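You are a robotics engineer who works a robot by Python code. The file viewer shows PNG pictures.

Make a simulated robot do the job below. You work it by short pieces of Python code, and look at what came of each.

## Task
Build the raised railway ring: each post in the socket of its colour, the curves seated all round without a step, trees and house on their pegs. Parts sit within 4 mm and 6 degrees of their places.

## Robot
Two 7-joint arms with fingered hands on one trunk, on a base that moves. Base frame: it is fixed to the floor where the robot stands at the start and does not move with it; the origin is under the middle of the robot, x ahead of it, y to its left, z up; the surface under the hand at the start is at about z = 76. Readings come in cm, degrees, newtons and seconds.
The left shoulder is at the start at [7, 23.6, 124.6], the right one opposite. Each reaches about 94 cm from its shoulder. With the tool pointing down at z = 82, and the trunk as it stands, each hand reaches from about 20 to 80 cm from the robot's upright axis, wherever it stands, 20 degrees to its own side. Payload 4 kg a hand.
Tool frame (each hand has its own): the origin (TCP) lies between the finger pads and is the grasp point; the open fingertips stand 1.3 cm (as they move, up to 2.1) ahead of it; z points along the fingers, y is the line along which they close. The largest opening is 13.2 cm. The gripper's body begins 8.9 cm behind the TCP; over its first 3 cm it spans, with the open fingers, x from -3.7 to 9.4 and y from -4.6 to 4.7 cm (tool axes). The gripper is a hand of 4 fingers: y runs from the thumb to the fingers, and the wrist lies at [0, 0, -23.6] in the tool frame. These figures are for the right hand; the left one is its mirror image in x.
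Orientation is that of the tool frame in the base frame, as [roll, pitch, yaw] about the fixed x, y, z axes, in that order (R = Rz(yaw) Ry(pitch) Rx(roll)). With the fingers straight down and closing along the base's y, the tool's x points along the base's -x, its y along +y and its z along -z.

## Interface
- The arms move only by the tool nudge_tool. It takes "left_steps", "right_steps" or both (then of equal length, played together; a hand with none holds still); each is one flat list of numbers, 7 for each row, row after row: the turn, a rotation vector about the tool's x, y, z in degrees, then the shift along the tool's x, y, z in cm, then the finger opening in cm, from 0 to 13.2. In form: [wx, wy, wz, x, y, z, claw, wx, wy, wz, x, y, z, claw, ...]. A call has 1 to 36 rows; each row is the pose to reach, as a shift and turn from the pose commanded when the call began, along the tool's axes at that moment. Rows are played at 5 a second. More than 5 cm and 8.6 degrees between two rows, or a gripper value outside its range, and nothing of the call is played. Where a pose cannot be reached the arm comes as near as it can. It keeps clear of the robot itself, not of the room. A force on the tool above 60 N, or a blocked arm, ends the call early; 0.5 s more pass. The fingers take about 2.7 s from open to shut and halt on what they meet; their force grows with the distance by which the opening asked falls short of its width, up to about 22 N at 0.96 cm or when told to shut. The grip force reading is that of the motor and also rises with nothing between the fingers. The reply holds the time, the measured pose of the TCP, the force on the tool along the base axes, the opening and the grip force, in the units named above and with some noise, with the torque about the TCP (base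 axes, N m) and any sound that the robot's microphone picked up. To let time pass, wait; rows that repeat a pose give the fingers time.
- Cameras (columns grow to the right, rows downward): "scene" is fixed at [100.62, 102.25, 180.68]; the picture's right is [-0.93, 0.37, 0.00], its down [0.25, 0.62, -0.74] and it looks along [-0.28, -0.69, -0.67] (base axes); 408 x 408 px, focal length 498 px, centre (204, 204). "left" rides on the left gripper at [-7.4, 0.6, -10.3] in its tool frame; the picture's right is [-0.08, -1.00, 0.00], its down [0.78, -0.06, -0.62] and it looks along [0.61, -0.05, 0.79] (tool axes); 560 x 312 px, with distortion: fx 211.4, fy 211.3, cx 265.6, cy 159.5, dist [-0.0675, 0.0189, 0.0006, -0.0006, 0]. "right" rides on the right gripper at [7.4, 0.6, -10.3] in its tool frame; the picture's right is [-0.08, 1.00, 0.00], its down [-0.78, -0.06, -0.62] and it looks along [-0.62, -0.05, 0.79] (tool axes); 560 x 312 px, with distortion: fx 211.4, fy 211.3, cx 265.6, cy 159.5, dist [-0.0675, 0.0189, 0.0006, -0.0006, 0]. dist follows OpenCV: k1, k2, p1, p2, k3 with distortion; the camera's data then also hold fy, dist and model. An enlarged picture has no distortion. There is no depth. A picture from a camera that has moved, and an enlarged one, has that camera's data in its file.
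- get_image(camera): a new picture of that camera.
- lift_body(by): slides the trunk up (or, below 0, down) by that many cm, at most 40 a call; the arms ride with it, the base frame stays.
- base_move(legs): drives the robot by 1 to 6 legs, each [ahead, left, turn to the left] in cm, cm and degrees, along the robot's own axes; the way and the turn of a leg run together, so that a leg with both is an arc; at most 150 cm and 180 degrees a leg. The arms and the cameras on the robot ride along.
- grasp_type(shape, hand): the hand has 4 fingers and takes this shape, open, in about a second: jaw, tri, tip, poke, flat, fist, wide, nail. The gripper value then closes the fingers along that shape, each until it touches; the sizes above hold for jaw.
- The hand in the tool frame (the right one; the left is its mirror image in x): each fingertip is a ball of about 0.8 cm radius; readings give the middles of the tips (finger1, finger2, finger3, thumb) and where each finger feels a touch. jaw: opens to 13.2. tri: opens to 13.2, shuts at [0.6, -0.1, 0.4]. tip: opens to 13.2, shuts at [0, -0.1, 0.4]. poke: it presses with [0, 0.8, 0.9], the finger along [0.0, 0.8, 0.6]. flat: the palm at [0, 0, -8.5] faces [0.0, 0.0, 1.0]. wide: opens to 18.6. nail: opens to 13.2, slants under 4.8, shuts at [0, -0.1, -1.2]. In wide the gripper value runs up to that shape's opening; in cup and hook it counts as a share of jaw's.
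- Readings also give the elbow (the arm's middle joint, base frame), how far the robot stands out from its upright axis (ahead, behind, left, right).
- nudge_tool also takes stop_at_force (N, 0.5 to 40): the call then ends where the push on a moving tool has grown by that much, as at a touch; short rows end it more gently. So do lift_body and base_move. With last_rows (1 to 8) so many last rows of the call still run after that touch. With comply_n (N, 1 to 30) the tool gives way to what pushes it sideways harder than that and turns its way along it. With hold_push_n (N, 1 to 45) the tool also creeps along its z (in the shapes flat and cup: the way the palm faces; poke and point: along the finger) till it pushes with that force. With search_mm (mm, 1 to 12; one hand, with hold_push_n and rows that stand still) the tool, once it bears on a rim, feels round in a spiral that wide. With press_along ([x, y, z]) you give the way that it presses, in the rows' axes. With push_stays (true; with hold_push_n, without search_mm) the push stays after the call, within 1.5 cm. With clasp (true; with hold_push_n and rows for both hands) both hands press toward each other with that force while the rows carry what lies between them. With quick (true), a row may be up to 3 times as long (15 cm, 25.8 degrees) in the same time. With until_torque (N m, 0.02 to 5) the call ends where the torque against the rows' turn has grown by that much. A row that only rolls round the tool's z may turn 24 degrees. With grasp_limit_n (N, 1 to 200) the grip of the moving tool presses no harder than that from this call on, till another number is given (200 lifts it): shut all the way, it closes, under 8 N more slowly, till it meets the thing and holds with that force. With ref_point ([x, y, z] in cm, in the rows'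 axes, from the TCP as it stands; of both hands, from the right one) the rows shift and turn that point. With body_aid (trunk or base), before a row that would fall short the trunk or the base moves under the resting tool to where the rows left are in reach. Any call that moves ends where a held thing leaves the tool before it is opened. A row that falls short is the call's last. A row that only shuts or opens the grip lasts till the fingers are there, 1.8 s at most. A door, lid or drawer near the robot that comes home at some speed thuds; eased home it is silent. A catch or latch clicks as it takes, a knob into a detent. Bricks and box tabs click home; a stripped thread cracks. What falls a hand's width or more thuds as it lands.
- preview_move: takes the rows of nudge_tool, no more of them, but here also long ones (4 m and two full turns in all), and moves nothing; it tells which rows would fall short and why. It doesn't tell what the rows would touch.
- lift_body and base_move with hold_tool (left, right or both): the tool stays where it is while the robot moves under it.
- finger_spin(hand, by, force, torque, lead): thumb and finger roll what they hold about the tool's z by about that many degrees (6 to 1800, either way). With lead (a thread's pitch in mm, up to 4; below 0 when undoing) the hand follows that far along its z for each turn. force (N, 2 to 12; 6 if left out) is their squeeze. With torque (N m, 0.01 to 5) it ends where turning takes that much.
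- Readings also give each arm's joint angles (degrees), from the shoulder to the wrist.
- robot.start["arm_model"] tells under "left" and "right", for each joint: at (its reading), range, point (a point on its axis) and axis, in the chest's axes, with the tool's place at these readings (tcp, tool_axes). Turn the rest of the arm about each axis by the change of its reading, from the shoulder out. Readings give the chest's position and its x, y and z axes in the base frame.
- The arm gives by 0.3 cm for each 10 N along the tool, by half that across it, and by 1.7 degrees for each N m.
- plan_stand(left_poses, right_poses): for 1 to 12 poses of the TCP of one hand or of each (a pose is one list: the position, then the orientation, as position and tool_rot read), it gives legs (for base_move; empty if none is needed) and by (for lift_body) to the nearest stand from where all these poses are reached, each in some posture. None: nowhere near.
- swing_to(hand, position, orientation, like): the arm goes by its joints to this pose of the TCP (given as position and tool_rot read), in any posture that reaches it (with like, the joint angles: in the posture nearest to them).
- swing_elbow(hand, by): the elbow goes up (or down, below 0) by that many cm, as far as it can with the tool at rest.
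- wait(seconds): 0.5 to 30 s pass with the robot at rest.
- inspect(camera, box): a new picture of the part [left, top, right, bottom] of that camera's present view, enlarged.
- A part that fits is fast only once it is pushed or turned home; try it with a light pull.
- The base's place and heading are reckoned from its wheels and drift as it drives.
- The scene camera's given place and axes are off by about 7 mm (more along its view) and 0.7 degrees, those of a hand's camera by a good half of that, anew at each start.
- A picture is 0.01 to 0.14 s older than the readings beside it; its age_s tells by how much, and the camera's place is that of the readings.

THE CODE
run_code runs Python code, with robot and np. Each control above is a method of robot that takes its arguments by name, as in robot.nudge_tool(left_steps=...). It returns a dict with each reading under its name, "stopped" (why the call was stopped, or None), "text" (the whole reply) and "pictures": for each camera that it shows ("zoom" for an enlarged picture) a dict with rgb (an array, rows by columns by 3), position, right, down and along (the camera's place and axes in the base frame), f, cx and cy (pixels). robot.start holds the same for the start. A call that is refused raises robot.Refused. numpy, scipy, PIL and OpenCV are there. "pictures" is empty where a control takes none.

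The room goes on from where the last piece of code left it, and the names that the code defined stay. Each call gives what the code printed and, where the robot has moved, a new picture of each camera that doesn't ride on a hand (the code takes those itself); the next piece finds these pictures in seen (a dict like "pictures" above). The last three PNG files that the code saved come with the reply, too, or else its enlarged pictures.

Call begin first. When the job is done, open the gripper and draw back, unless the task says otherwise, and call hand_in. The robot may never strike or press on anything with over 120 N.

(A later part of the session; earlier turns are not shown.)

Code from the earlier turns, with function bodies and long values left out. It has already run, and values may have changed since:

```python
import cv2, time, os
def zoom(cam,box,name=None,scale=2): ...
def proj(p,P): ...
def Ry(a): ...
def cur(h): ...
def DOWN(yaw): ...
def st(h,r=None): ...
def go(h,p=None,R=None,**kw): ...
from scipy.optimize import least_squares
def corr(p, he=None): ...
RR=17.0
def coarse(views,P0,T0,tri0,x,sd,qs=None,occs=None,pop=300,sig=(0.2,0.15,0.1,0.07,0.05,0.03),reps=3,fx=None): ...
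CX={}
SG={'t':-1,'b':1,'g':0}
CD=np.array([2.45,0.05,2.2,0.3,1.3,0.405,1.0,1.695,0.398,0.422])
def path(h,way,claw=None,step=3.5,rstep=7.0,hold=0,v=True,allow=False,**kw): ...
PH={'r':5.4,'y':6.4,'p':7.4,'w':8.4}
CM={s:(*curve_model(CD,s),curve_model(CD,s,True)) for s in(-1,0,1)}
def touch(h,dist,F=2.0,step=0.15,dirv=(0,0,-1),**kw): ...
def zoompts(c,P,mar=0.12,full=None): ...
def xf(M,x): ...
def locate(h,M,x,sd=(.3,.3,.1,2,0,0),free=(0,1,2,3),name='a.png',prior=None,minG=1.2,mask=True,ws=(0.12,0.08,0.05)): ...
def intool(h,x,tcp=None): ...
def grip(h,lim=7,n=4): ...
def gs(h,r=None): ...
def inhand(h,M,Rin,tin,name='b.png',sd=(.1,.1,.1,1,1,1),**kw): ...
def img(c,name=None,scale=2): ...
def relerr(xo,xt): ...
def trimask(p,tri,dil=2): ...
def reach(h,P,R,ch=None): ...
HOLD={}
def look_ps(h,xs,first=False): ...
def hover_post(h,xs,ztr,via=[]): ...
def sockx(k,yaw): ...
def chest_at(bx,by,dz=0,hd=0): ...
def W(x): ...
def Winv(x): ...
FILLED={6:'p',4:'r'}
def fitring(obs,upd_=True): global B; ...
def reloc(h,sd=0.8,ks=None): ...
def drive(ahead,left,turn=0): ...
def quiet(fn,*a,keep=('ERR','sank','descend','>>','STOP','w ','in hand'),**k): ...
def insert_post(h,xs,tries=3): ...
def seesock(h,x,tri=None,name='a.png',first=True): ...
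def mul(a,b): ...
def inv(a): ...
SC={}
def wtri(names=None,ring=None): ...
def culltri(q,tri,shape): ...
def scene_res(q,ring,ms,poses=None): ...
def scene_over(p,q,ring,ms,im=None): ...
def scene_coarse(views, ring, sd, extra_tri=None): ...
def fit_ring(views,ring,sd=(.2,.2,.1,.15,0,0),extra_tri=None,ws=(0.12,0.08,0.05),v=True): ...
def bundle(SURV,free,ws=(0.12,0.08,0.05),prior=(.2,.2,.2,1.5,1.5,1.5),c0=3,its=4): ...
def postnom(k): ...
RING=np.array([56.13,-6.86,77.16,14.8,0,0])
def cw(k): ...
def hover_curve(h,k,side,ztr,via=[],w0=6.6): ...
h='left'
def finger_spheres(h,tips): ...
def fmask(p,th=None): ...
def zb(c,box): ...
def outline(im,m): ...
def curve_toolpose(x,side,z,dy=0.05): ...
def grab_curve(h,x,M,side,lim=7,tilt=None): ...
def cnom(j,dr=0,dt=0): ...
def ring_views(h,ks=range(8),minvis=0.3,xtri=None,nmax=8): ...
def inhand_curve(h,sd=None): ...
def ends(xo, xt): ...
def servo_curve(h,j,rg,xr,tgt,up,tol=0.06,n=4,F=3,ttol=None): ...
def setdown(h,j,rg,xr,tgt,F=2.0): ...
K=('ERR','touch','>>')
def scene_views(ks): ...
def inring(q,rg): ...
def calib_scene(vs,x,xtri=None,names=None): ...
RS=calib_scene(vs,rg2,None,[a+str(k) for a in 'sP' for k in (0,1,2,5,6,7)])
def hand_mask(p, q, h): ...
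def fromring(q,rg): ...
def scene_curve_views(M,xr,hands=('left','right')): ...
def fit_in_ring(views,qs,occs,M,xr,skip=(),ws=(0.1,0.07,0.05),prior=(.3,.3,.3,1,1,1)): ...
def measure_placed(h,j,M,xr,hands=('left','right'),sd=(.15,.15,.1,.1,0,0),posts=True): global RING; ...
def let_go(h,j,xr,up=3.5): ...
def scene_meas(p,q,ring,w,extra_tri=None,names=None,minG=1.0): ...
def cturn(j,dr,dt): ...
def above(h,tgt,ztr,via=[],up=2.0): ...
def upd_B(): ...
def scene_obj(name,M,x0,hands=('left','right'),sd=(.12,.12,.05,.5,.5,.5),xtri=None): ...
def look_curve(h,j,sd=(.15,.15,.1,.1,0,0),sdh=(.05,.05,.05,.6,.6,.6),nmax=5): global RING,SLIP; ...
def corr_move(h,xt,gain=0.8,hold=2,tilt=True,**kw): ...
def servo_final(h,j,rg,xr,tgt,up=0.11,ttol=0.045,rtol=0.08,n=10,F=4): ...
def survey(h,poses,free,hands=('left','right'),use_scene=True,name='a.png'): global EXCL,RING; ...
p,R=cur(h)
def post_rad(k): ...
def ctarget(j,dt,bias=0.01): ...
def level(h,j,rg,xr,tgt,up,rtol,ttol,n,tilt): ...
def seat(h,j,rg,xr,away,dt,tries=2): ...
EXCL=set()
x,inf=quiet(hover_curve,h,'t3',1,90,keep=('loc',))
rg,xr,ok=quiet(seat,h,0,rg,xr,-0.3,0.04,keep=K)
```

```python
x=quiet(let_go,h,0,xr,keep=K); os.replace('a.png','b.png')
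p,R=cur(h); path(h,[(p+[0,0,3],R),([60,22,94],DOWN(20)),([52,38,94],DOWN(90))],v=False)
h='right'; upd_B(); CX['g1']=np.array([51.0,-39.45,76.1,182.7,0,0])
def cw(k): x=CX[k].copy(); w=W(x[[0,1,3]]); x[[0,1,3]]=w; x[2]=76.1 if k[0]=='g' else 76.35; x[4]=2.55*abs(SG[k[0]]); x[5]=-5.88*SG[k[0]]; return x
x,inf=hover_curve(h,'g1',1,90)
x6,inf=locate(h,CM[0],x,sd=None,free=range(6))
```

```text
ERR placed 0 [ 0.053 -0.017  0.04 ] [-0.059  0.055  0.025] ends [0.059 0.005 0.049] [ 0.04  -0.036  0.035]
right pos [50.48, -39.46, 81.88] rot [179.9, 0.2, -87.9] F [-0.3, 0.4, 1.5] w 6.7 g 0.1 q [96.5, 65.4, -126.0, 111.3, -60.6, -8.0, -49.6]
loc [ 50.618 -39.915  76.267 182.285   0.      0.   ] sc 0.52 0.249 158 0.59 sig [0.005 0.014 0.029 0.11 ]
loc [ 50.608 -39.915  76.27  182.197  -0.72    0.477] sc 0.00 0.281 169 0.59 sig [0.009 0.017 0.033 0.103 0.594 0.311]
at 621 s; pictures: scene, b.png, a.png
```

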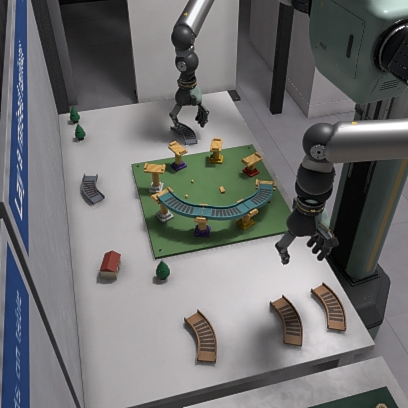

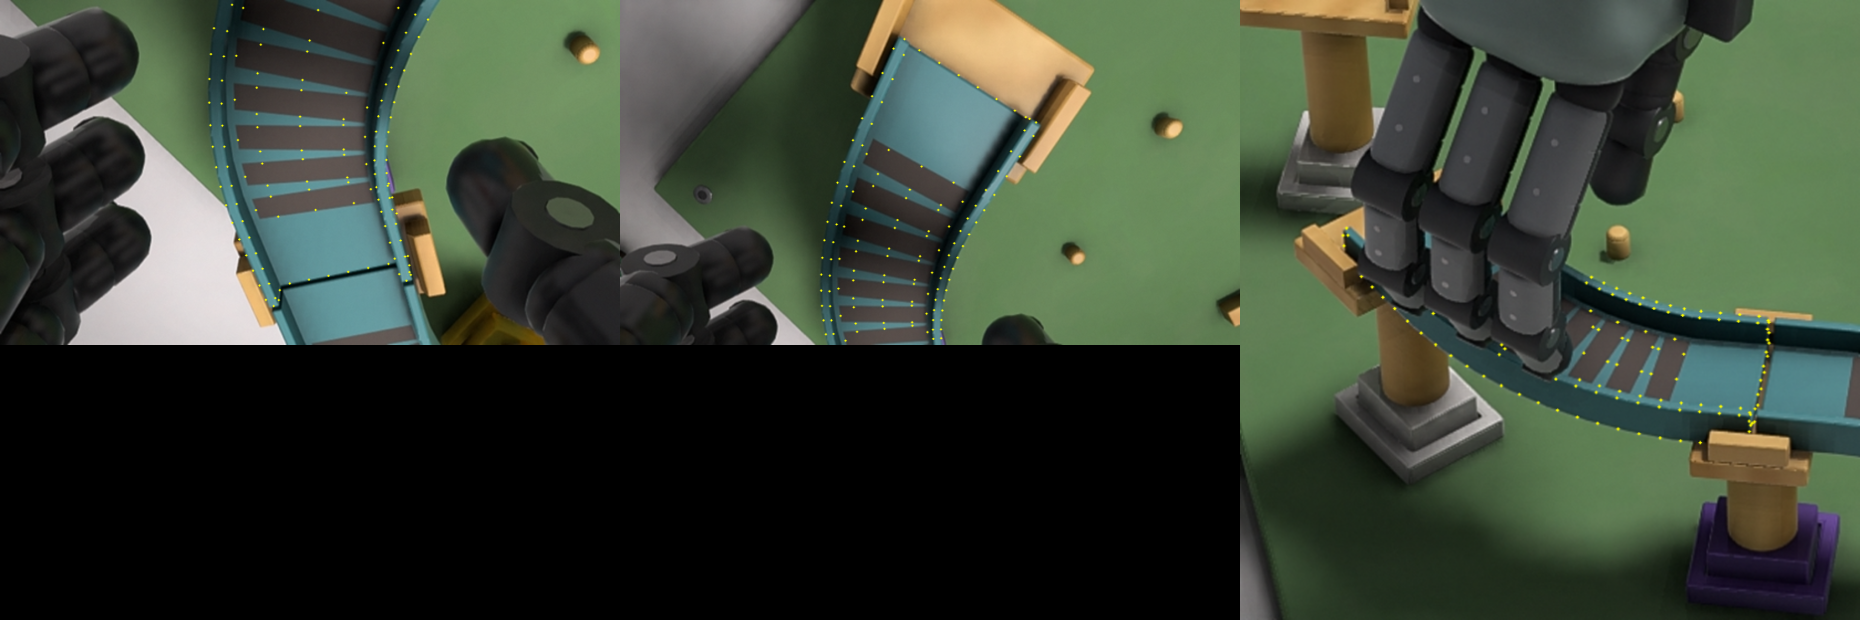

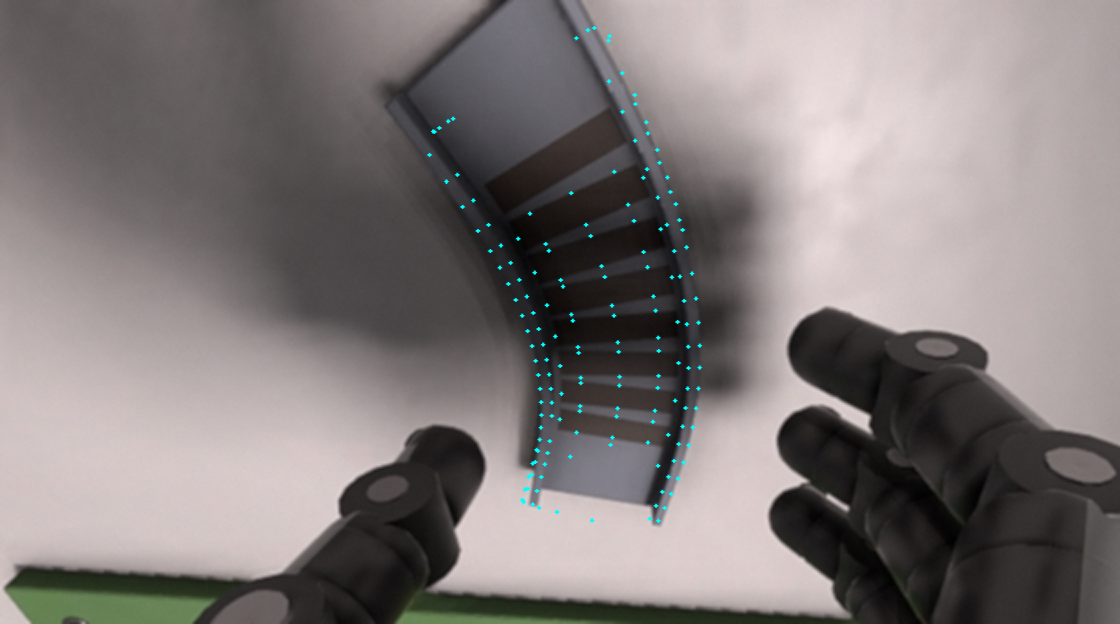

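```python
rA=RR-CD[0]/np.tan(np.radians(22.5))
def arcshift(x,deg): return mul(mul(x,[-rA,0,0,deg,0,0]),[rA,0,0,0,0,0])
def locate_curve(h,M,x,sd=(.3,.3,.08,1.5,0,0),hyp=(-1,0,1)):
    p=zoompts(h,xf(M,x),mar=0.2); occ=[fmask(p)]; res=[]
    for s in hyp:
        x0=arcshift(x,5.625*s); x0[2]=x[2]; x0[4:]=x[4:]
        xx,sc=coarse([p],*M,x0,sd,occs=occ,sig=(0.2,0.12,0.07,0.04,0.025)); res.append((sc,xx)); print('hyp',s,xx[:4],round(float(sc),2))
    x=max(res,key=lambda r:r[0])[1]; return locate(h,M,x,sd=(.1,.1,.05,.5,0,0))
x,inf=locate_curve(h,CM[0],x)
x6,inf=locate(h,CM[0],x,sd=None,free=range(6))
```

```text
hyp -1 [ 50.616 -38.78   76.171 176.952] 0.45
hyp 0 [  50.608  -39.875   76.155 -177.173] 0.52
hyp 1 [  50.717  -41.011   76.301 -172.744] 0.72
loc [  50.71   -40.989   76.246 -172.336    0.       0.   ] sc 0.72 0.162 180 0.73 sig [0.004 0.01  0.018 0.07 ]
loc [  50.72   -40.989   76.259 -172.387    0.44     0.245] sc 0.00 0.156 187 0.74 sig [0.007 0.012 0.027 0.068 0.419 0.209]
at 621 s; pictures: a.png
```

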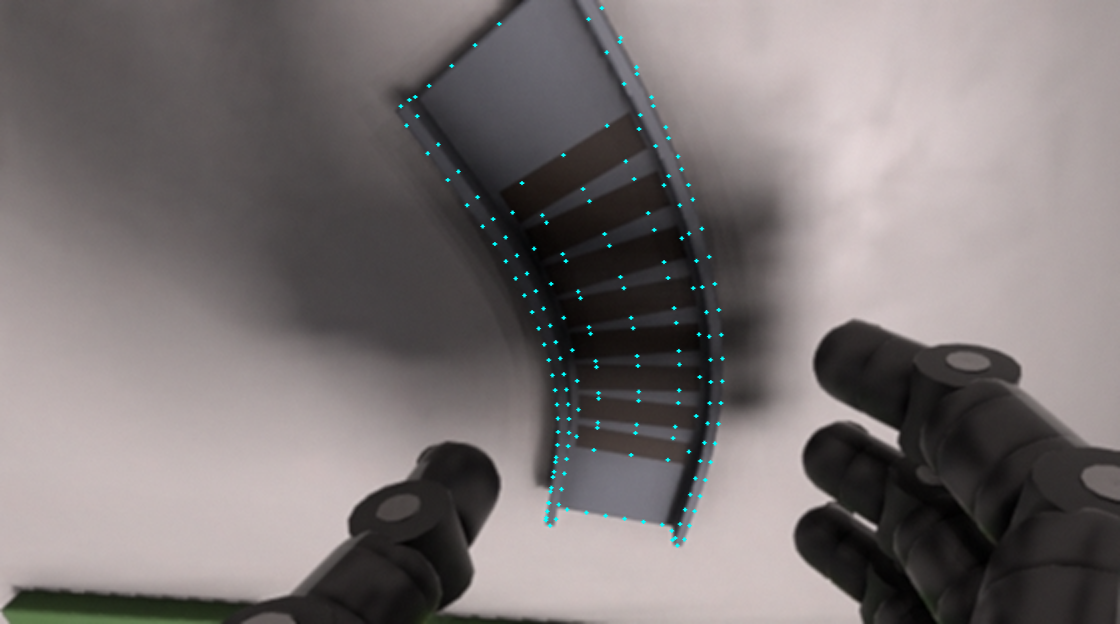

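```python
def grab_curve(h,x,M,side,lim=11,rise=0.12):
    for i in range(3):
        P,R=curve_toolpose(x,side,x[2]+2.1); go(h,P,R,step=1.5,hold=1,v=False)
        x,inf=locate(h,M,x,sd=(.15,.15,.08,.5,0,0),name=None); P,R=curve_toolpose(x,side,x[2]+2.1); e=cur(h)[1].T@(P-cur(h)[0]); print('ERR',e)
        if np.abs(e[:2]).max()<0.12: break
    r=touch(h,1.5,2.0,0.1); assert r['stopped']
    x,inf=locate(h,M,x,sd=(.15,.15,.08,.5,0,0),name=None); dz=cur(h)[0][2]-x[2]; print('ERR touch dz',dz); assert dz<1.55
    P,R=curve_toolpose(x,side,cur(h)[0][2]+rise); go(h,P,R,hold=1,v=False)
    go(h,claw=5.3,v=False); img(h); Rin,tin=intool(h,x); r=grip(h,lim); assert 3.6<r[h+'_width']<4.6
    p,R=cur(h); go(h,p+[0,0,2.5],R,step=0.8,hold=1,v=False); img(h)
    Rin,tin,inf=inhand(h,M,Rin,tin,name='a.png',sd=(.12,.12,.12,1.5,1.5,1.5)); gs(h); HOLD[h]=[M,Rin,tin]
quiet(grab_curve,h,x,CM[0],1,rise=0.05); os.replace('a.png','b.png')
above(h,ctarget(3,0.3),90); rg,xr=quiet(look_curve,h,3,sd=(.25,.25,.1,.2,0,0),keep=K+('ring',))
```

```text
ERR [-0.166  0.033  0.146]
ERR [0.03  0.002 0.034]
  >> stopped in row 13 (right hand): the force on the tool changed by as much as was asked; the commanded pose now lies on the row's line, as far alon
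ERR touch dz 1.1177609640027129
w 3.85 g 10.8 F [-0.4, 0.0, 1.2] tips [[2.29, 2.63, 0.52], [0.07, 2.75, 0.46], [-2.25, 2.59, 0.53], [0.02, -2.9, 0.39]] touch ['right_touch: [[2.21, 2
   in hand [-0.054  0.007  1.107] tilt [ 1.043 -0.567  0.601]
w 3.85 g 11.0 F [-0.2, 0.3, -0.6] tips [[2.29, 2.63, 0.52], [0.07, 2.75, 0.46], [-2.25, 2.59, 0.53], [0.02, -2.9, 0.39]] touch ['right_touch: [[2.16, 
right pos [39.08, -4.4, 85.72] rot [178.7, -0.5, -96.2] F [0.6, -0.8, 0.0] w 3.93 g 10.9 q [93.4, 8.8, -115.4, 126.1, -67.3, -10.6, 29.8]
ring [56.098 -6.728 77.065 14.984 -0.038  0.009] med 0.204 295 inl 0.72 sig [0.012 0.009 0.016 0.021 0.047 0.047]
ERR [ 0.3 -0.4  1. ] ends [-0.03 -0.28  2.08] [-0.44 -0.09  2.16] | hand-only [0.01 0.02 0.04] scene n 130 0.15 slip [-0.7  0.3 -0.2]
at 634 s; pictures: scene, b.png, a.png
```

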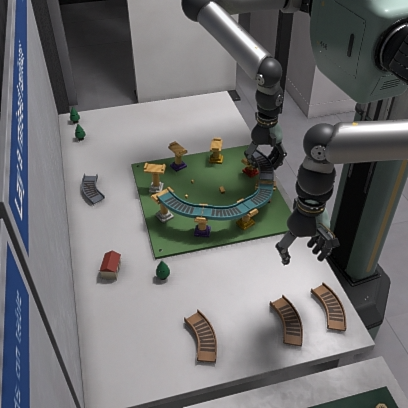

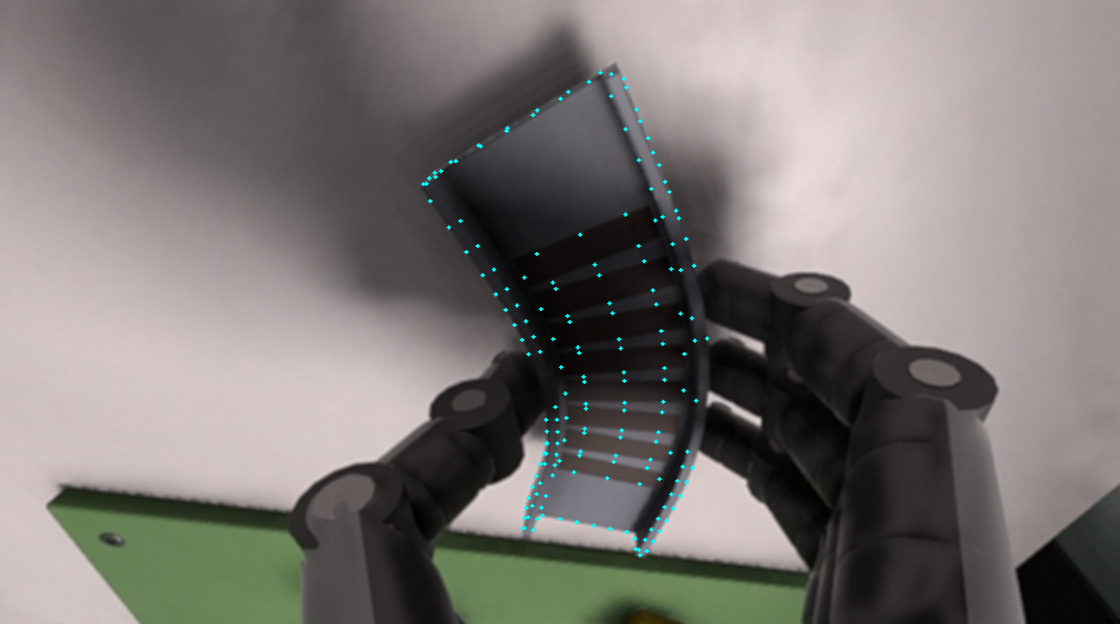

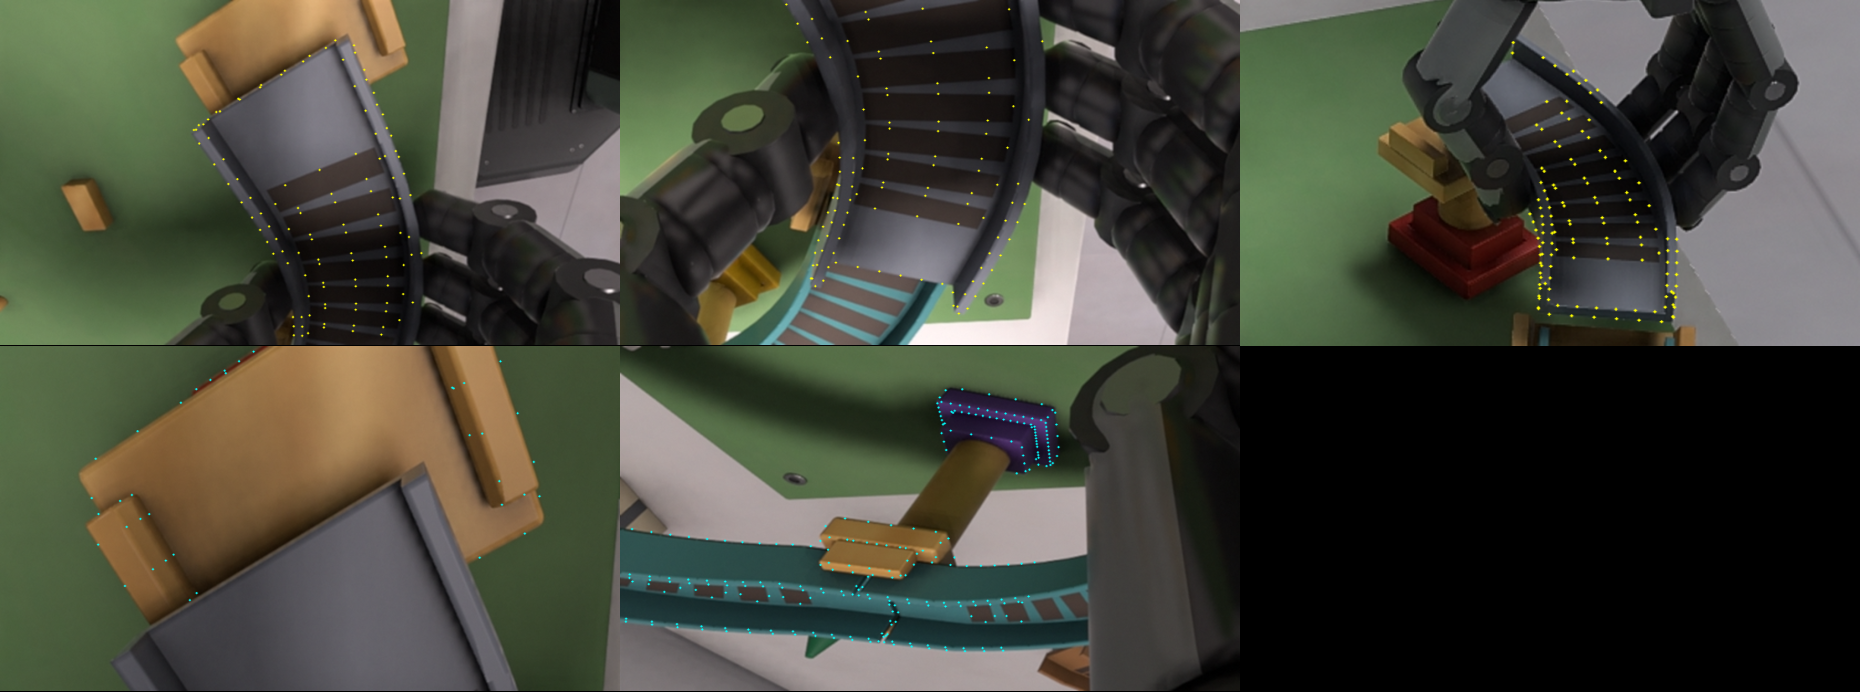

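```python
rg,xr,ok=quiet(seat,h,3,rg,xr,0.3,0.0,keep=K); print(ok); st(h)
```

```text
ERR [ 0.3 -0.8  0.6] ends [-0.05  0.4   1.49] [0.13 0.37 1.56] | hand-only [0.02 0.01 0.03] scene n 131 0.20 slip [-0.2  0.  -0. ]
ERR [ 0.5 -0.7  0.5] ends [-0.12  0.39  0.89] [0.09 0.4  0.99] | hand-only [0.01 0.01 0.04] scene n 130 0.20 slip [-0.1  0.1  0. ]
ERR [ 0.2 -0.4  0.8] ends [-0.04  0.35  0.98] [0.05 0.34 1.03] | hand-only [0.01 0.01 0.04] scene n 130 0.17 slip [ 0.  -0.1 -0. ]
ERR [ 0.3 -0.5  0.8] ends [-0.06  0.38  0.48] [0.05 0.38 0.54] | hand-only [0.01 0.01 0.03] scene n 127 0.15 slip [-0.1  0.1  0. ]
ERR [ 0.3 -0.3  0.8] ends [0.02 0.37 0.53] [0.11 0.31 0.6 ] | hand-only [0.01 0.01 0.03] scene n 130 0.20 slip [ 0.2 -0.   0. ]
ERR [ 2.3 -0.   0.7] ends [0.01 0.26 0.07] [0.03 0.22 0.59] | hand-only [0.02 0.01 0.02] scene n 121 0.18 slip [0.3 1.9 0.1]
ERR contact/slip
ERR [-1.8 -0.5  0.9] ends [-0.05  0.22  1.63] [-0.08  0.26  1.22] | hand-only [0.02 0.01 0.05] scene n 140 0.16 slip [-0.4 -1.6 -0.2]
ERR [-0.2 -0.9  0.8] ends [0.   0.27 1.57] [0.03 0.26 1.53] | hand-only [0.01 0.01 0.04] scene n 134 0.16 slip [-1.2 -0.1  0.1]
ERR [ 0.  -0.4  0.8] ends [-0.08  0.34  1.46] [0.02 0.37 1.46] | hand-only [0.01 0.01 0.02] scene n 136 0.19 slip [ 0.1 -0.   0. ]
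ERR [ 0.1 -0.5  0.9] ends [0.08 0.3  0.82] [0.09 0.23 0.83] | hand-only [0.02 0.01 0.06] scene n 136 0.19 slip [-0.1 -0.  -0. ]
ERR [ 0.  -0.5  0.8] ends [-0.    0.4   1.08] [0.11 0.35 1.08] | hand-only [0.01 0.01 0.02] scene n 135 0.16 slip [0. 0. 0.]
ERR [ 0.1 -0.4  0.8] ends [0.08 0.37 0.54] [0.16 0.27 0.57] | hand-only [0.01 0.01 0.02] scene n 133 0.16 slip [0.2 0.1 0.1]
ERR [0.8 0.3 0.8] ends [0.05 0.26 0.5 ] [0.05 0.21 0.68] | hand-only [0.01 0.02 0.03] scene n 134 0.18 slip [ 0.6  0.7 -0.1]
  >> stopped in row 3 (right hand): the force on the tool changed by as much as was asked; the commanded pose now lies on the row's line, as far along
ERR [2.1 0.9 0.8] ends [0.13 0.27 0.11] [0.11 0.16 0.59] | hand-only [-0.02  0.05  0.03] scene n 118 0.19 slip [0.7 1.2 0. ]
ERR contact/slip
False
right pos [38.606, -4.822, 83.949] rot [-179.858, 0.001, -96.415] F [-0.9, 0.1, 0.2] w 3.78 g 10.7 q [90.9, 8.4, -117.3, 126.1, -67.1, -15.3, 30.4]
at 647 s; pictures: scene, a.png
```

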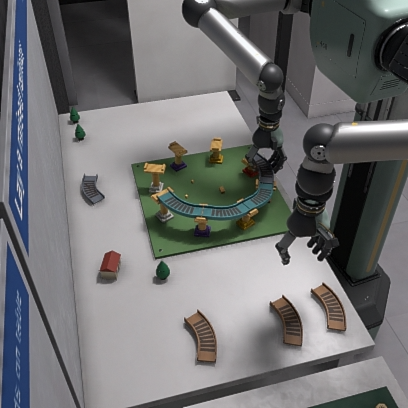

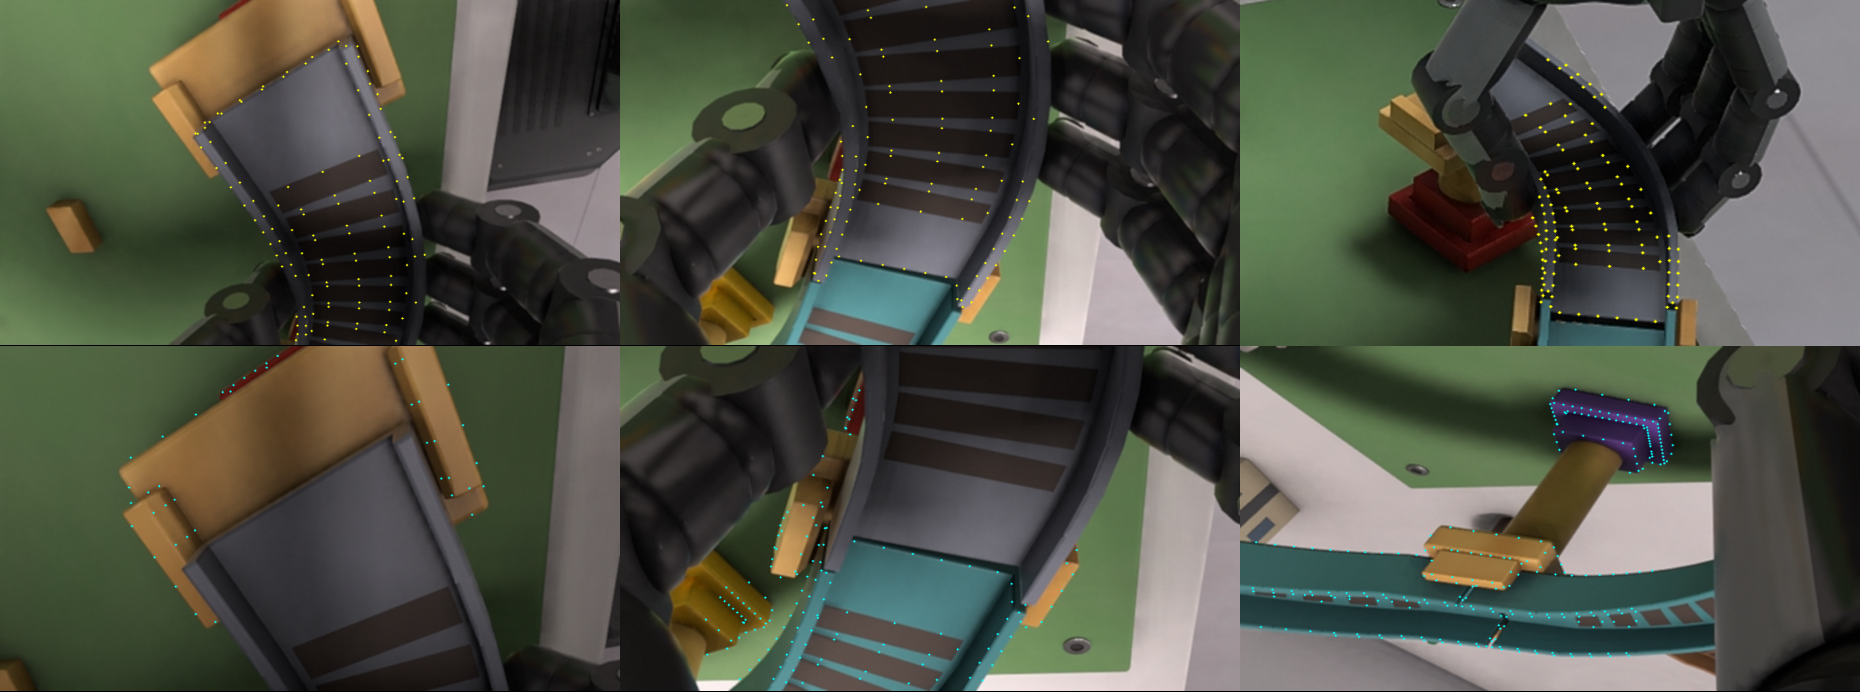

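```python
def seat(h,j,rg,xr,away,dt,tries=2):
    for t in range(tries):
        t0_=ctarget(j,dt+away); t1_=ctarget(j,dt+away*0.15)
        rg,xr,ok=level(h,j,rg,xr,t0_,1.55,0.1,0.1,4,True)
        if ok: rg,xr,ok=level(h,j,rg,xr,t0_,1.0,0.06,0.12,5,False)
        if ok: rg,xr,ok=level(h,j,rg,xr,t1_,0.72,0.06,0.055,6,False)
        if ok: rg,xr,ok=level(h,j,rg,xr,t1_,0.25,0.1,0.1,2,False)
        if ok: return servo_final(h,j,rg,xr,ctarget(j,dt,0.02),n=12)
    return rg,xr,False
p,R=cur(h); go(h,p+[0,0,1.3],R,step=0.5,hold=1,v=False); rg,xr=quiet(look_curve,h,3,keep=K)
rg,xr,ok=quiet(seat,h,3,rg,xr,0.3,0.0,keep=K); print(ok); st(h)
```

```text
ERR [1.1 0.8 0.7] ends [0.13 0.27 1.42] [0.13 0.16 1.67] | hand-only [0.02 0.01 0.06] scene n 136 0.16 slip [-0.  -0.9  0.1]
ERR [ 0.1 -0.2  0.7] ends [-0.03  0.24  1.53] [0.   0.26 1.55] | hand-only [0.01 0.02 0.08] scene n 140 0.17 slip [-0.3 -0.1 -0.1]
ERR [ 0.1 -0.3  0.7] ends [0.02 0.38 0.99] [0.14 0.32 1.01] | hand-only [0.02 0.01 0.06] scene n 138 0.20 slip [0. 0. 0.]
ERR [ 0.1 -0.2  0.7] ends [0.01 0.37 1.02] [0.12 0.31 1.03] | hand-only [0.02 0.01 0.07] scene n 139 0.19 slip [-0. -0.  0.]
ERR [ 0.1 -0.3  0.8] ends [0.08 0.26 0.95] [0.08 0.19 0.97] | hand-only [0.02 0.01 0.05] scene n 139 0.19 slip [-0. -0. -0.]
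ERR [-0.2 -0.4  1.1] ends [-0.06  0.28  1.04] [-0.07  0.34  1.  ] | hand-only [0.02 0.01 0.05] scene n 138 0.20 slip [-0.1 -0.1 -0. ]
ERR [-0.1 -0.4  1.1] ends [0.06 0.32 1.  ] [0.04 0.27 0.97] | hand-only [0.01 0.01 0.03] scene n 138 0.17 slip [0.  0.1 0. ]
ERR [-0.  -0.2  0. ] ends [-0.01  0.16  0.8 ] [0.1  0.12 0.8 ] | hand-only [-0.    0.01  0.02] scene n 136 0.18 slip [0.2 0.  0. ]
ERR [-0.  -0.3  0. ] ends [0.07 0.06 0.72] [ 0.08 -0.01  0.72] | hand-only [0.02 0.01 0.06] scene n 137 0.20 slip [-0.1 -0.   0. ]
ERR [ 0.  -0.6 -0.4] ends [-0.08  0.1   0.32] [0.11 0.09 0.32] | hand-only [0.   0.01 0.03] scene n 129 0.18 slip [-0.2 -0.  -0. ]
ERR [-0.4 -1.4 -0.7] ends [-0.02  0.07  0.11] [0.17 0.01 0.02] | hand-only [-0.    0.01  0.02] scene n 123 0.17 slip [-0.8 -0.5  0.3]
ERR [-1.  -1.8 -0.3] ends [0.   0.03 0.23] [ 0.09 -0.01  0.01] | hand-only [0.01 0.02 0.03] scene n 126 0.17 slip [-0.5 -0.1  0.1]
ERR [-0.6 -1.6 -0.3] ends [-0.05  0.02  0.14] [0.04 0.02 0.  ] | hand-only [0.01 0.01 0.01] scene n 126 0.16 slip [ 0.1  0.4 -0. ]
ERR [-0.5 -1.4 -0.2] ends [0.06 0.   0.11] [ 0.08 -0.05  0.01] | hand-only [0.01 0.01 0.01] scene n 126 0.16 slip [ 0.3  0.2 -0.1]
ERR [-0.7 -1.4 -0.2] ends [-0.02  0.07  0.17] [0.09 0.04 0.02] | hand-only [0.01 0.01 0.03] scene n 124 0.14 slip [-0.1 -0.2  0.1]
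ERR [-0.2 -1.4 -0.2] ends [0.03 0.07 0.06] [0.1  0.01 0.02] | hand-only [0.01 0.01 0.03] scene n 122 0.18 slip [ 0.   0.5 -0.1]
ERR [-0.3 -1.3 -0.3] ends [ 0.09 -0.04  0.08] [ 0.09 -0.12  0.02] | hand-only [0.01 0.   0.02] scene n 125 0.14 slip [ 0.1 -0.   0.1]
ERR [-0.5 -1.4 -0.2] ends [ 0.07 -0.06  0.12] [ 0.05 -0.12 -0.  ] | hand-only [0.   0.   0.01] scene n 123 0.15 slip [-0.  -0.3 -0.1]
ERR [-1.  -1.4 -0.2] ends [-0.06 -0.02  0.25] [-0.02  0.01  0.02] | hand-only [0.01 0.01 0.02] scene n 123 0.15 slip [-0.  -0.5 -0. ]
ERR [-0.  -1.1 -0.2] ends [-0.05  0.06  0.03] [0.04 0.06 0.02] | hand-only [0.01 0.01 0.02] scene n 123 0.14 slip [ 0.2  1.  -0. ]
ERR [-0.3 -1.5 -0.2] ends [-0.    0.06  0.08] [0.08 0.02 0.01] | hand-only [0.01 0.01 0.02] scene n 125 0.16 slip [-0.4 -0.3  0. ]
ERR [-0.3 -1.7 -0.2] ends [-0.    0.06  0.07] [0.09 0.02 0.01] | hand-only [0.01 0.01 0.02] scene n 124 0.16 slip [-0.1  0.  -0. ]
False
right pos [38.649, -4.664, 83.782] rot [179.434, 1.514, -97.006] F [-0.1, -0.5, 0.2] w 3.83 g 10.6 q [90.0, 10.4, -117.0, 126.0, -65.9, -15.9, 28.6]
at 666 s; pictures: scene, a.png
```

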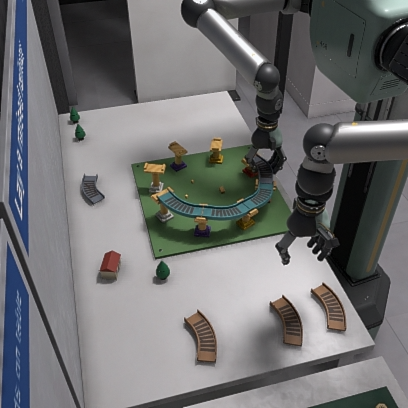

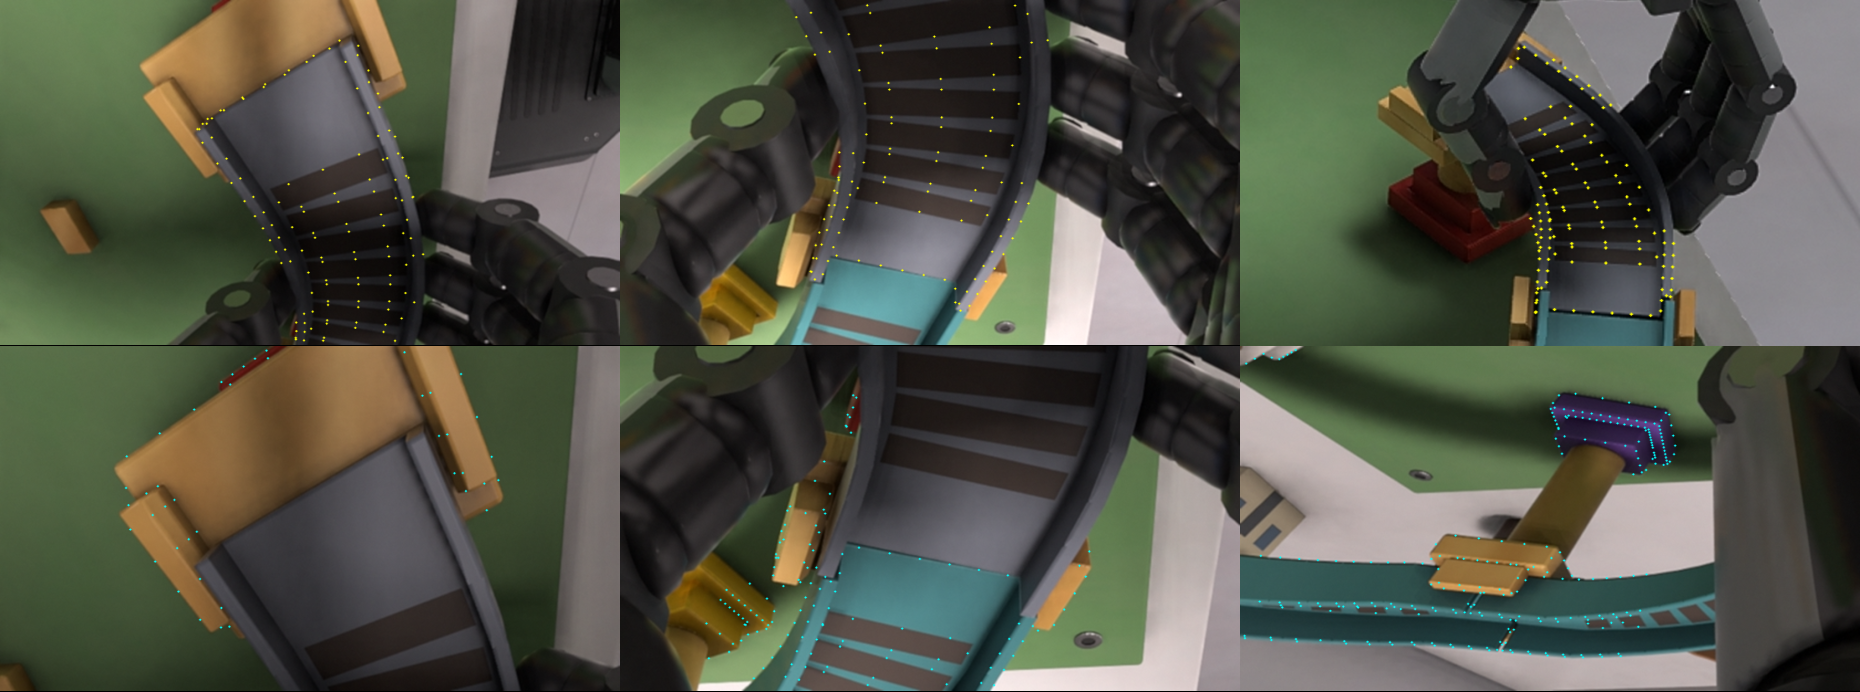

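```python
x=quiet(let_go,h,3,xr,keep=K)
p,R=cur(h); go(h,p+[0,0,6],R,v=False); go(h,claw=13.2,v=False)
SV=survey(h,[([48,-12,96],100),([56,-8,97],150)],['C0','C1','C2','C3','P0','P1','P2','P3','P4'])
```

```text
ERR placed 3 [0.048 0.038 0.019] [-0.119  0.088 -0.284] ends [-0.003  0.05   0.035] [0.092 0.012 0.008]
bundle med 0.155 inl 0.77 n 12060
ERR C0 [0.04 0.   0.05] [-0.  -0.2  0. ] ends [0.04 0.02 0.05] [ 0.04 -0.01  0.04]
ERR C1 [0.05 0.07 0.04] [-0.1  0.   0.1] ends [0.03 0.08 0.05] [0.06 0.05 0.04]
ERR C2 [0.14 0.04 0.03] [-0.   0.2  0.2] ends [0.13 0.09 0.04] [ 0.12 -0.01  0.03]
ERR C3 [0.05 0.02 0.03] [-0.   0.1 -0.3] ends [0.01 0.03 0.04] [ 0.09 -0.01  0.03]
ERR P0 [-0.03  0.    0.03] [0.2 0.1 0.3] top [-0.01 -0.02  0.03]
ERR P1 [-0.03  0.01  0.03] [0.2 0.1 0.1] top [-0.01 -0.01  0.03]
ERR P2 [ 0.03 -0.02  0.01] [-0.1  0.   0.8] top [ 0.04 -0.01  0.01]
ERR P3 [ 0.02 -0.    0.01] [-0.1  0.   0.2] top [0.02 0.01 0.01]
ERR P4 [ 0.04 -0.04 -0.  ] [-0.3  0.1 -0. ] top [ 0.05 -0.02 -0.  ]
at 677 s; pictures: scene, a.png
```

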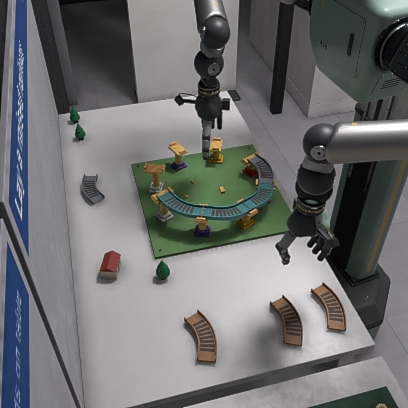

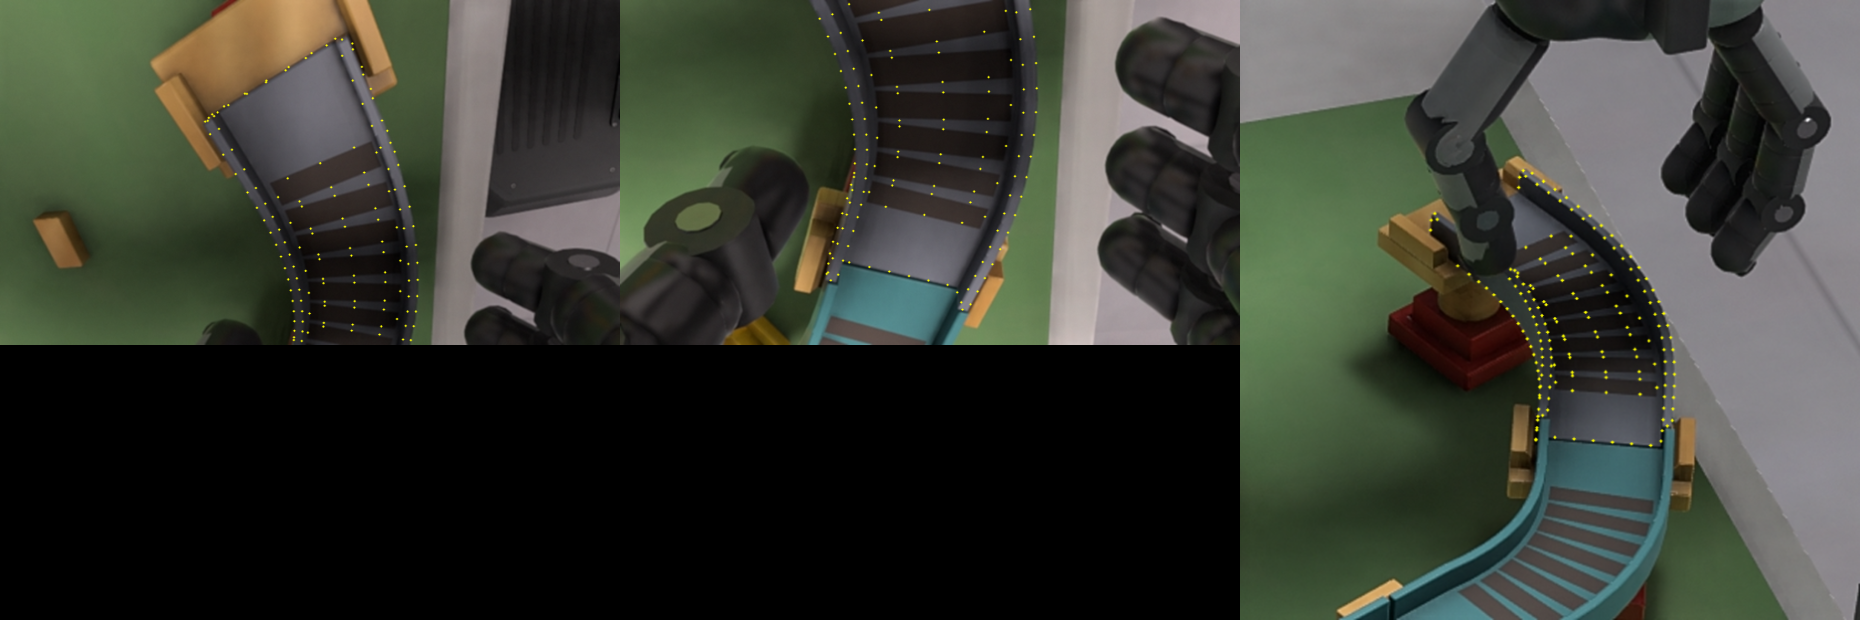

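```python
path('right',[([55,-30,97],DOWN(80)),([52,-52,93],DOWN(0))],v=False); upd_B()
for stn in [(8.6,-1.7),(8,-10),(8,-16)]:
    print(stn); ch=chest_at(*stn,dz=2.8)
    for k in('b1','b2','b3'):
        x=cw(k)
        print('  ',k,reach('left',[x[0],x[1],77.5],DOWN(x[3]-90),ch),reach('left',[x[0],x[1],90],DOWN(x[3]-90),ch))
    for j in (4,5,6):
        x=mul(RING,cnom(j)); print('  ',j,x[:4].round(1),reach('left',x[:3]+[0,0,1.3],DOWN(x[3]-90)@Ry(0),ch),reach('left',[x[0],x[1],92],DOWN(x[3]-90),ch))
```

```text
(8.6, -1.7)
   b1 (array([ 55.,  81., -87., 108., -62., -14., -77.]), np.float64(0.0)) (array([ 76.,  88., -87., 120., -81.,  -6., -69.]), np.float64(0.0))
   b2 (array([ 70.,  65., -95.,  87., -66.,  -7., -80.]), np.float64(0.0)) (array([  96.,   70., -108.,   98.,  -77.,    0.,  -73.]), np.float64(0.0))
   b3 (array([  76.,   15., -146.,   16.,  -42.,   52.,  -62.]), np.float64(4.62)) (array([  92.,   22., -131.,   28.,  -70.,   35.,  -83.]), np.float64(0.0))
   4 [  42.1  -17.4   83.  -142.8] (array([  89.,  -18., -111.,   90.,  -70.,   -1.,   55.]), np.float64(0.0)) (array([ 104.,  -18., -108.,   97.,  -66.,   11.,   62.]), np.float64(0.0))
   5 [ 53.7 -24.1  84.  -97.8] (array([  83.,  -22., -107.,   47.,  -76.,    5.,   71.]), np.float64(9.74)) (array([  97.,  -22., -110.,   56.,  -74.,   18.,   79.]), np.float64(8.03))
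   6 [ 66.6 -20.7  85.  -52.8] (array([  91.,  -22., -146.,   31.,  -48.,   49.,  125.]), np.float64(15.99)) (array([ 100.,  -22., -144.,   37.,  -51.,   50.,  124.]), np.float64(15.25))
(8, -10)
   b1 (array([ 55.,  84., -86.,  97., -60.,  -7., -90.]), np.float64(0.0)) (array([ 68.,  92., -80., 106., -79.,  -3., -86.]), np.float64(0.0))
   b2 (array([ 69.,  66., -95.,  74., -65.,  -1., -94.]), np.float64(0.0)) (array([  94.,   72., -107.,   84.,  -78.,    3.,  -89.]), np.float64(0.0))
   b3 (array([  75.,   24., -146.,   13.,   -4.,   65.,  -32.]), np.float64(19.24)) (array([  90.,   21., -146.,   19.,  -47.,   63.,  -71.]), np.float64(11.87))
   4 [  42.1  -17.4   83.  -142.8] (array([  92.,   -6., -113.,  105.,  -67.,   -4.,   56.]), np.float64(0.0)) (array([ 105.,   -5., -111.,  111.,  -64.,    7.,   63.]), np.float64(0.0))
   5 [ 53.7 -24.1  84.  -97.8] (array([  89.,  -15., -111.,   71.,  -70.,    6.,   79.]), np.float64(0.0)) (array([ 101.,  -15., -112.,   77.,  -68.,   16.,   85.]), np.float64(0.0))
   6 [ 66.6 -20.7  85.  -52.8] (array([  88.,  -22., -121.,   34.,  -70.,   23.,   99.]), np.float64(0.89)) (array([  96.,  -20., -119.,   42.,  -72.,   27.,  103.]), np.float64(0.0))
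(8, -16)
   b1 (array([ 55.,  85., -86.,  86., -59.,  -1., -99.]), np.float64(0.0)) (array([ 67.,  92., -78.,  95., -79.,  -0., -97.]), np.float64(0.0))
   b2 (array([  70.,   65.,  -96.,   61.,  -64.,    4., -104.]), np.float64(0.0)) (array([  94.,   72., -107.,   72.,  -78.,    5., -100.]), np.float64(0.0))
   b3 (array([  80.,   30., -146.,   20.,   -1.,   61.,  -35.]), np.float64(19.83)) (array([  86.,   27., -146.,    8.,  -14.,   77.,  -46.]), np.float64(21.32))
   4 [  42.1  -17.4   83.  -142.8] (array([  92.,    4., -115.,  114.,  -66.,   -7.,   55.]), np.float64(0.0)) (array([ 106.,    4., -112.,  121.,  -64.,    3.,   61.]), np.float64(0.0))
   5 [ 53.7 -24.1  84.  -97.8] (array([  91.,   -5., -112.,   84.,  -68.,    4.,   82.]), np.float64(0.0)) (array([ 102.,   -5., -112.,   89.,  -67.,   13.,   87.]), np.float64(0.0))
   6 [ 66.6 -20.7  85.  -52.8] (array([  89.,   -8., -111.,   52.,  -72.,   12.,  100.]), np.float64(0.0)) (array([  97.,   -7., -114.,   59.,  -72.,   19.,  105.]), np.float64(0.0))
at 683 s; pictures: scene
```

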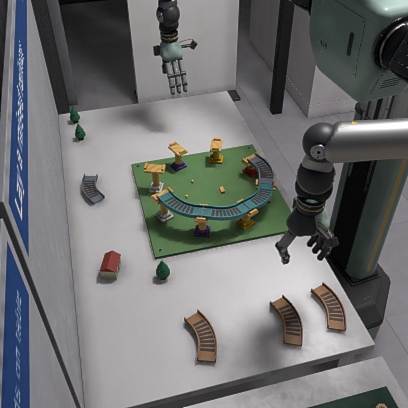

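```python
h='left'
x,inf=quiet(hover_curve,h,'b1',1,88,keep=('loc',)); assert inf['inl']>0.6
quiet(grab_curve,h,x,CM[1],1); os.replace('a.png','b.png')
p,R=cur(h); path(h,[(np.r_[p[:2],84],R),([48,30,92],DOWN(100))])
drive(0,-11)
above(h,ctarget(4,0.3),92,up=3); rg,xr=quiet(look_curve,h,4,sd=(.5,.5,.1,.5,0,0),keep=K+('ring',))
```

```text
loc [ 44.147  44.195  76.409 169.369   2.55   -5.88 ] sc 0.83 0.162 203 0.75 sig [0.004 0.009 0.015 0.06 ]
ERR [ 0.042 -0.059  0.056]
  >> stopped in row 11 (left hand): the force on the tool changed by as much as was asked; the commanded pose now lies on the row's line, as far along
ERR touch dz 1.1273286969530432
w 3.83 g 11.1 F [-0.2, -0.1, 0.0] tips [[-2.28, 2.56, 0.55], [0.1, 2.8, 0.5], [2.33, 2.53, 0.5], [0.02, -2.93, 0.32]] touch ['left_touch: [[-2.14, 2.0
   in hand [-0.081 -0.074  1.209] tilt [ 1.06   0.287 -0.06 ]
w 3.81 g 11.0 F [-0.2, 1.7, -0.2] tips [[-2.28, 2.56, 0.55], [0.1, 2.8, 0.5], [2.34, 2.51, 0.53], [0.02, -2.93, 0.32]] touch ['left_touch: [[-2.18, 1.
left pos [47.74, 30.05, 92.01] rot [-179.7, 0.1, -80.3] F [-0.3, 0.4, 0.6] w 3.76 g 11.0 q [108.3, 67.4, -117.0, 130.1, -77.8, -1.5, -18.8]
None [8.56, -12.44, -0.5] [9.02, -12.61, 126.02]
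left pos [42.16, -17.6, 87.04] rot [176.0, -5.4, -51.7] F [0.4, -0.3, -0.1] w 3.76 g 10.9 q [91.8, 6.7, -107.5, 118.8, -67.8, -9.5, 58.8]
ring [56.11  -6.751 77.139 14.629 -0.106  0.034] med 0.164 246 inl 0.78 sig [0.016 0.025 0.017 0.091 0.047 0.047]
ERR [-0.3 -0.8  0.8] ends [0.24 0.17 3.02] [0.12 0.02 2.94] | hand-only [ 0.05  0.17 -0.02] scene n 135 0.16 slip [-0.4 -0.2  0.1]
at 700 s; pictures: scene, b.png, a.png
```

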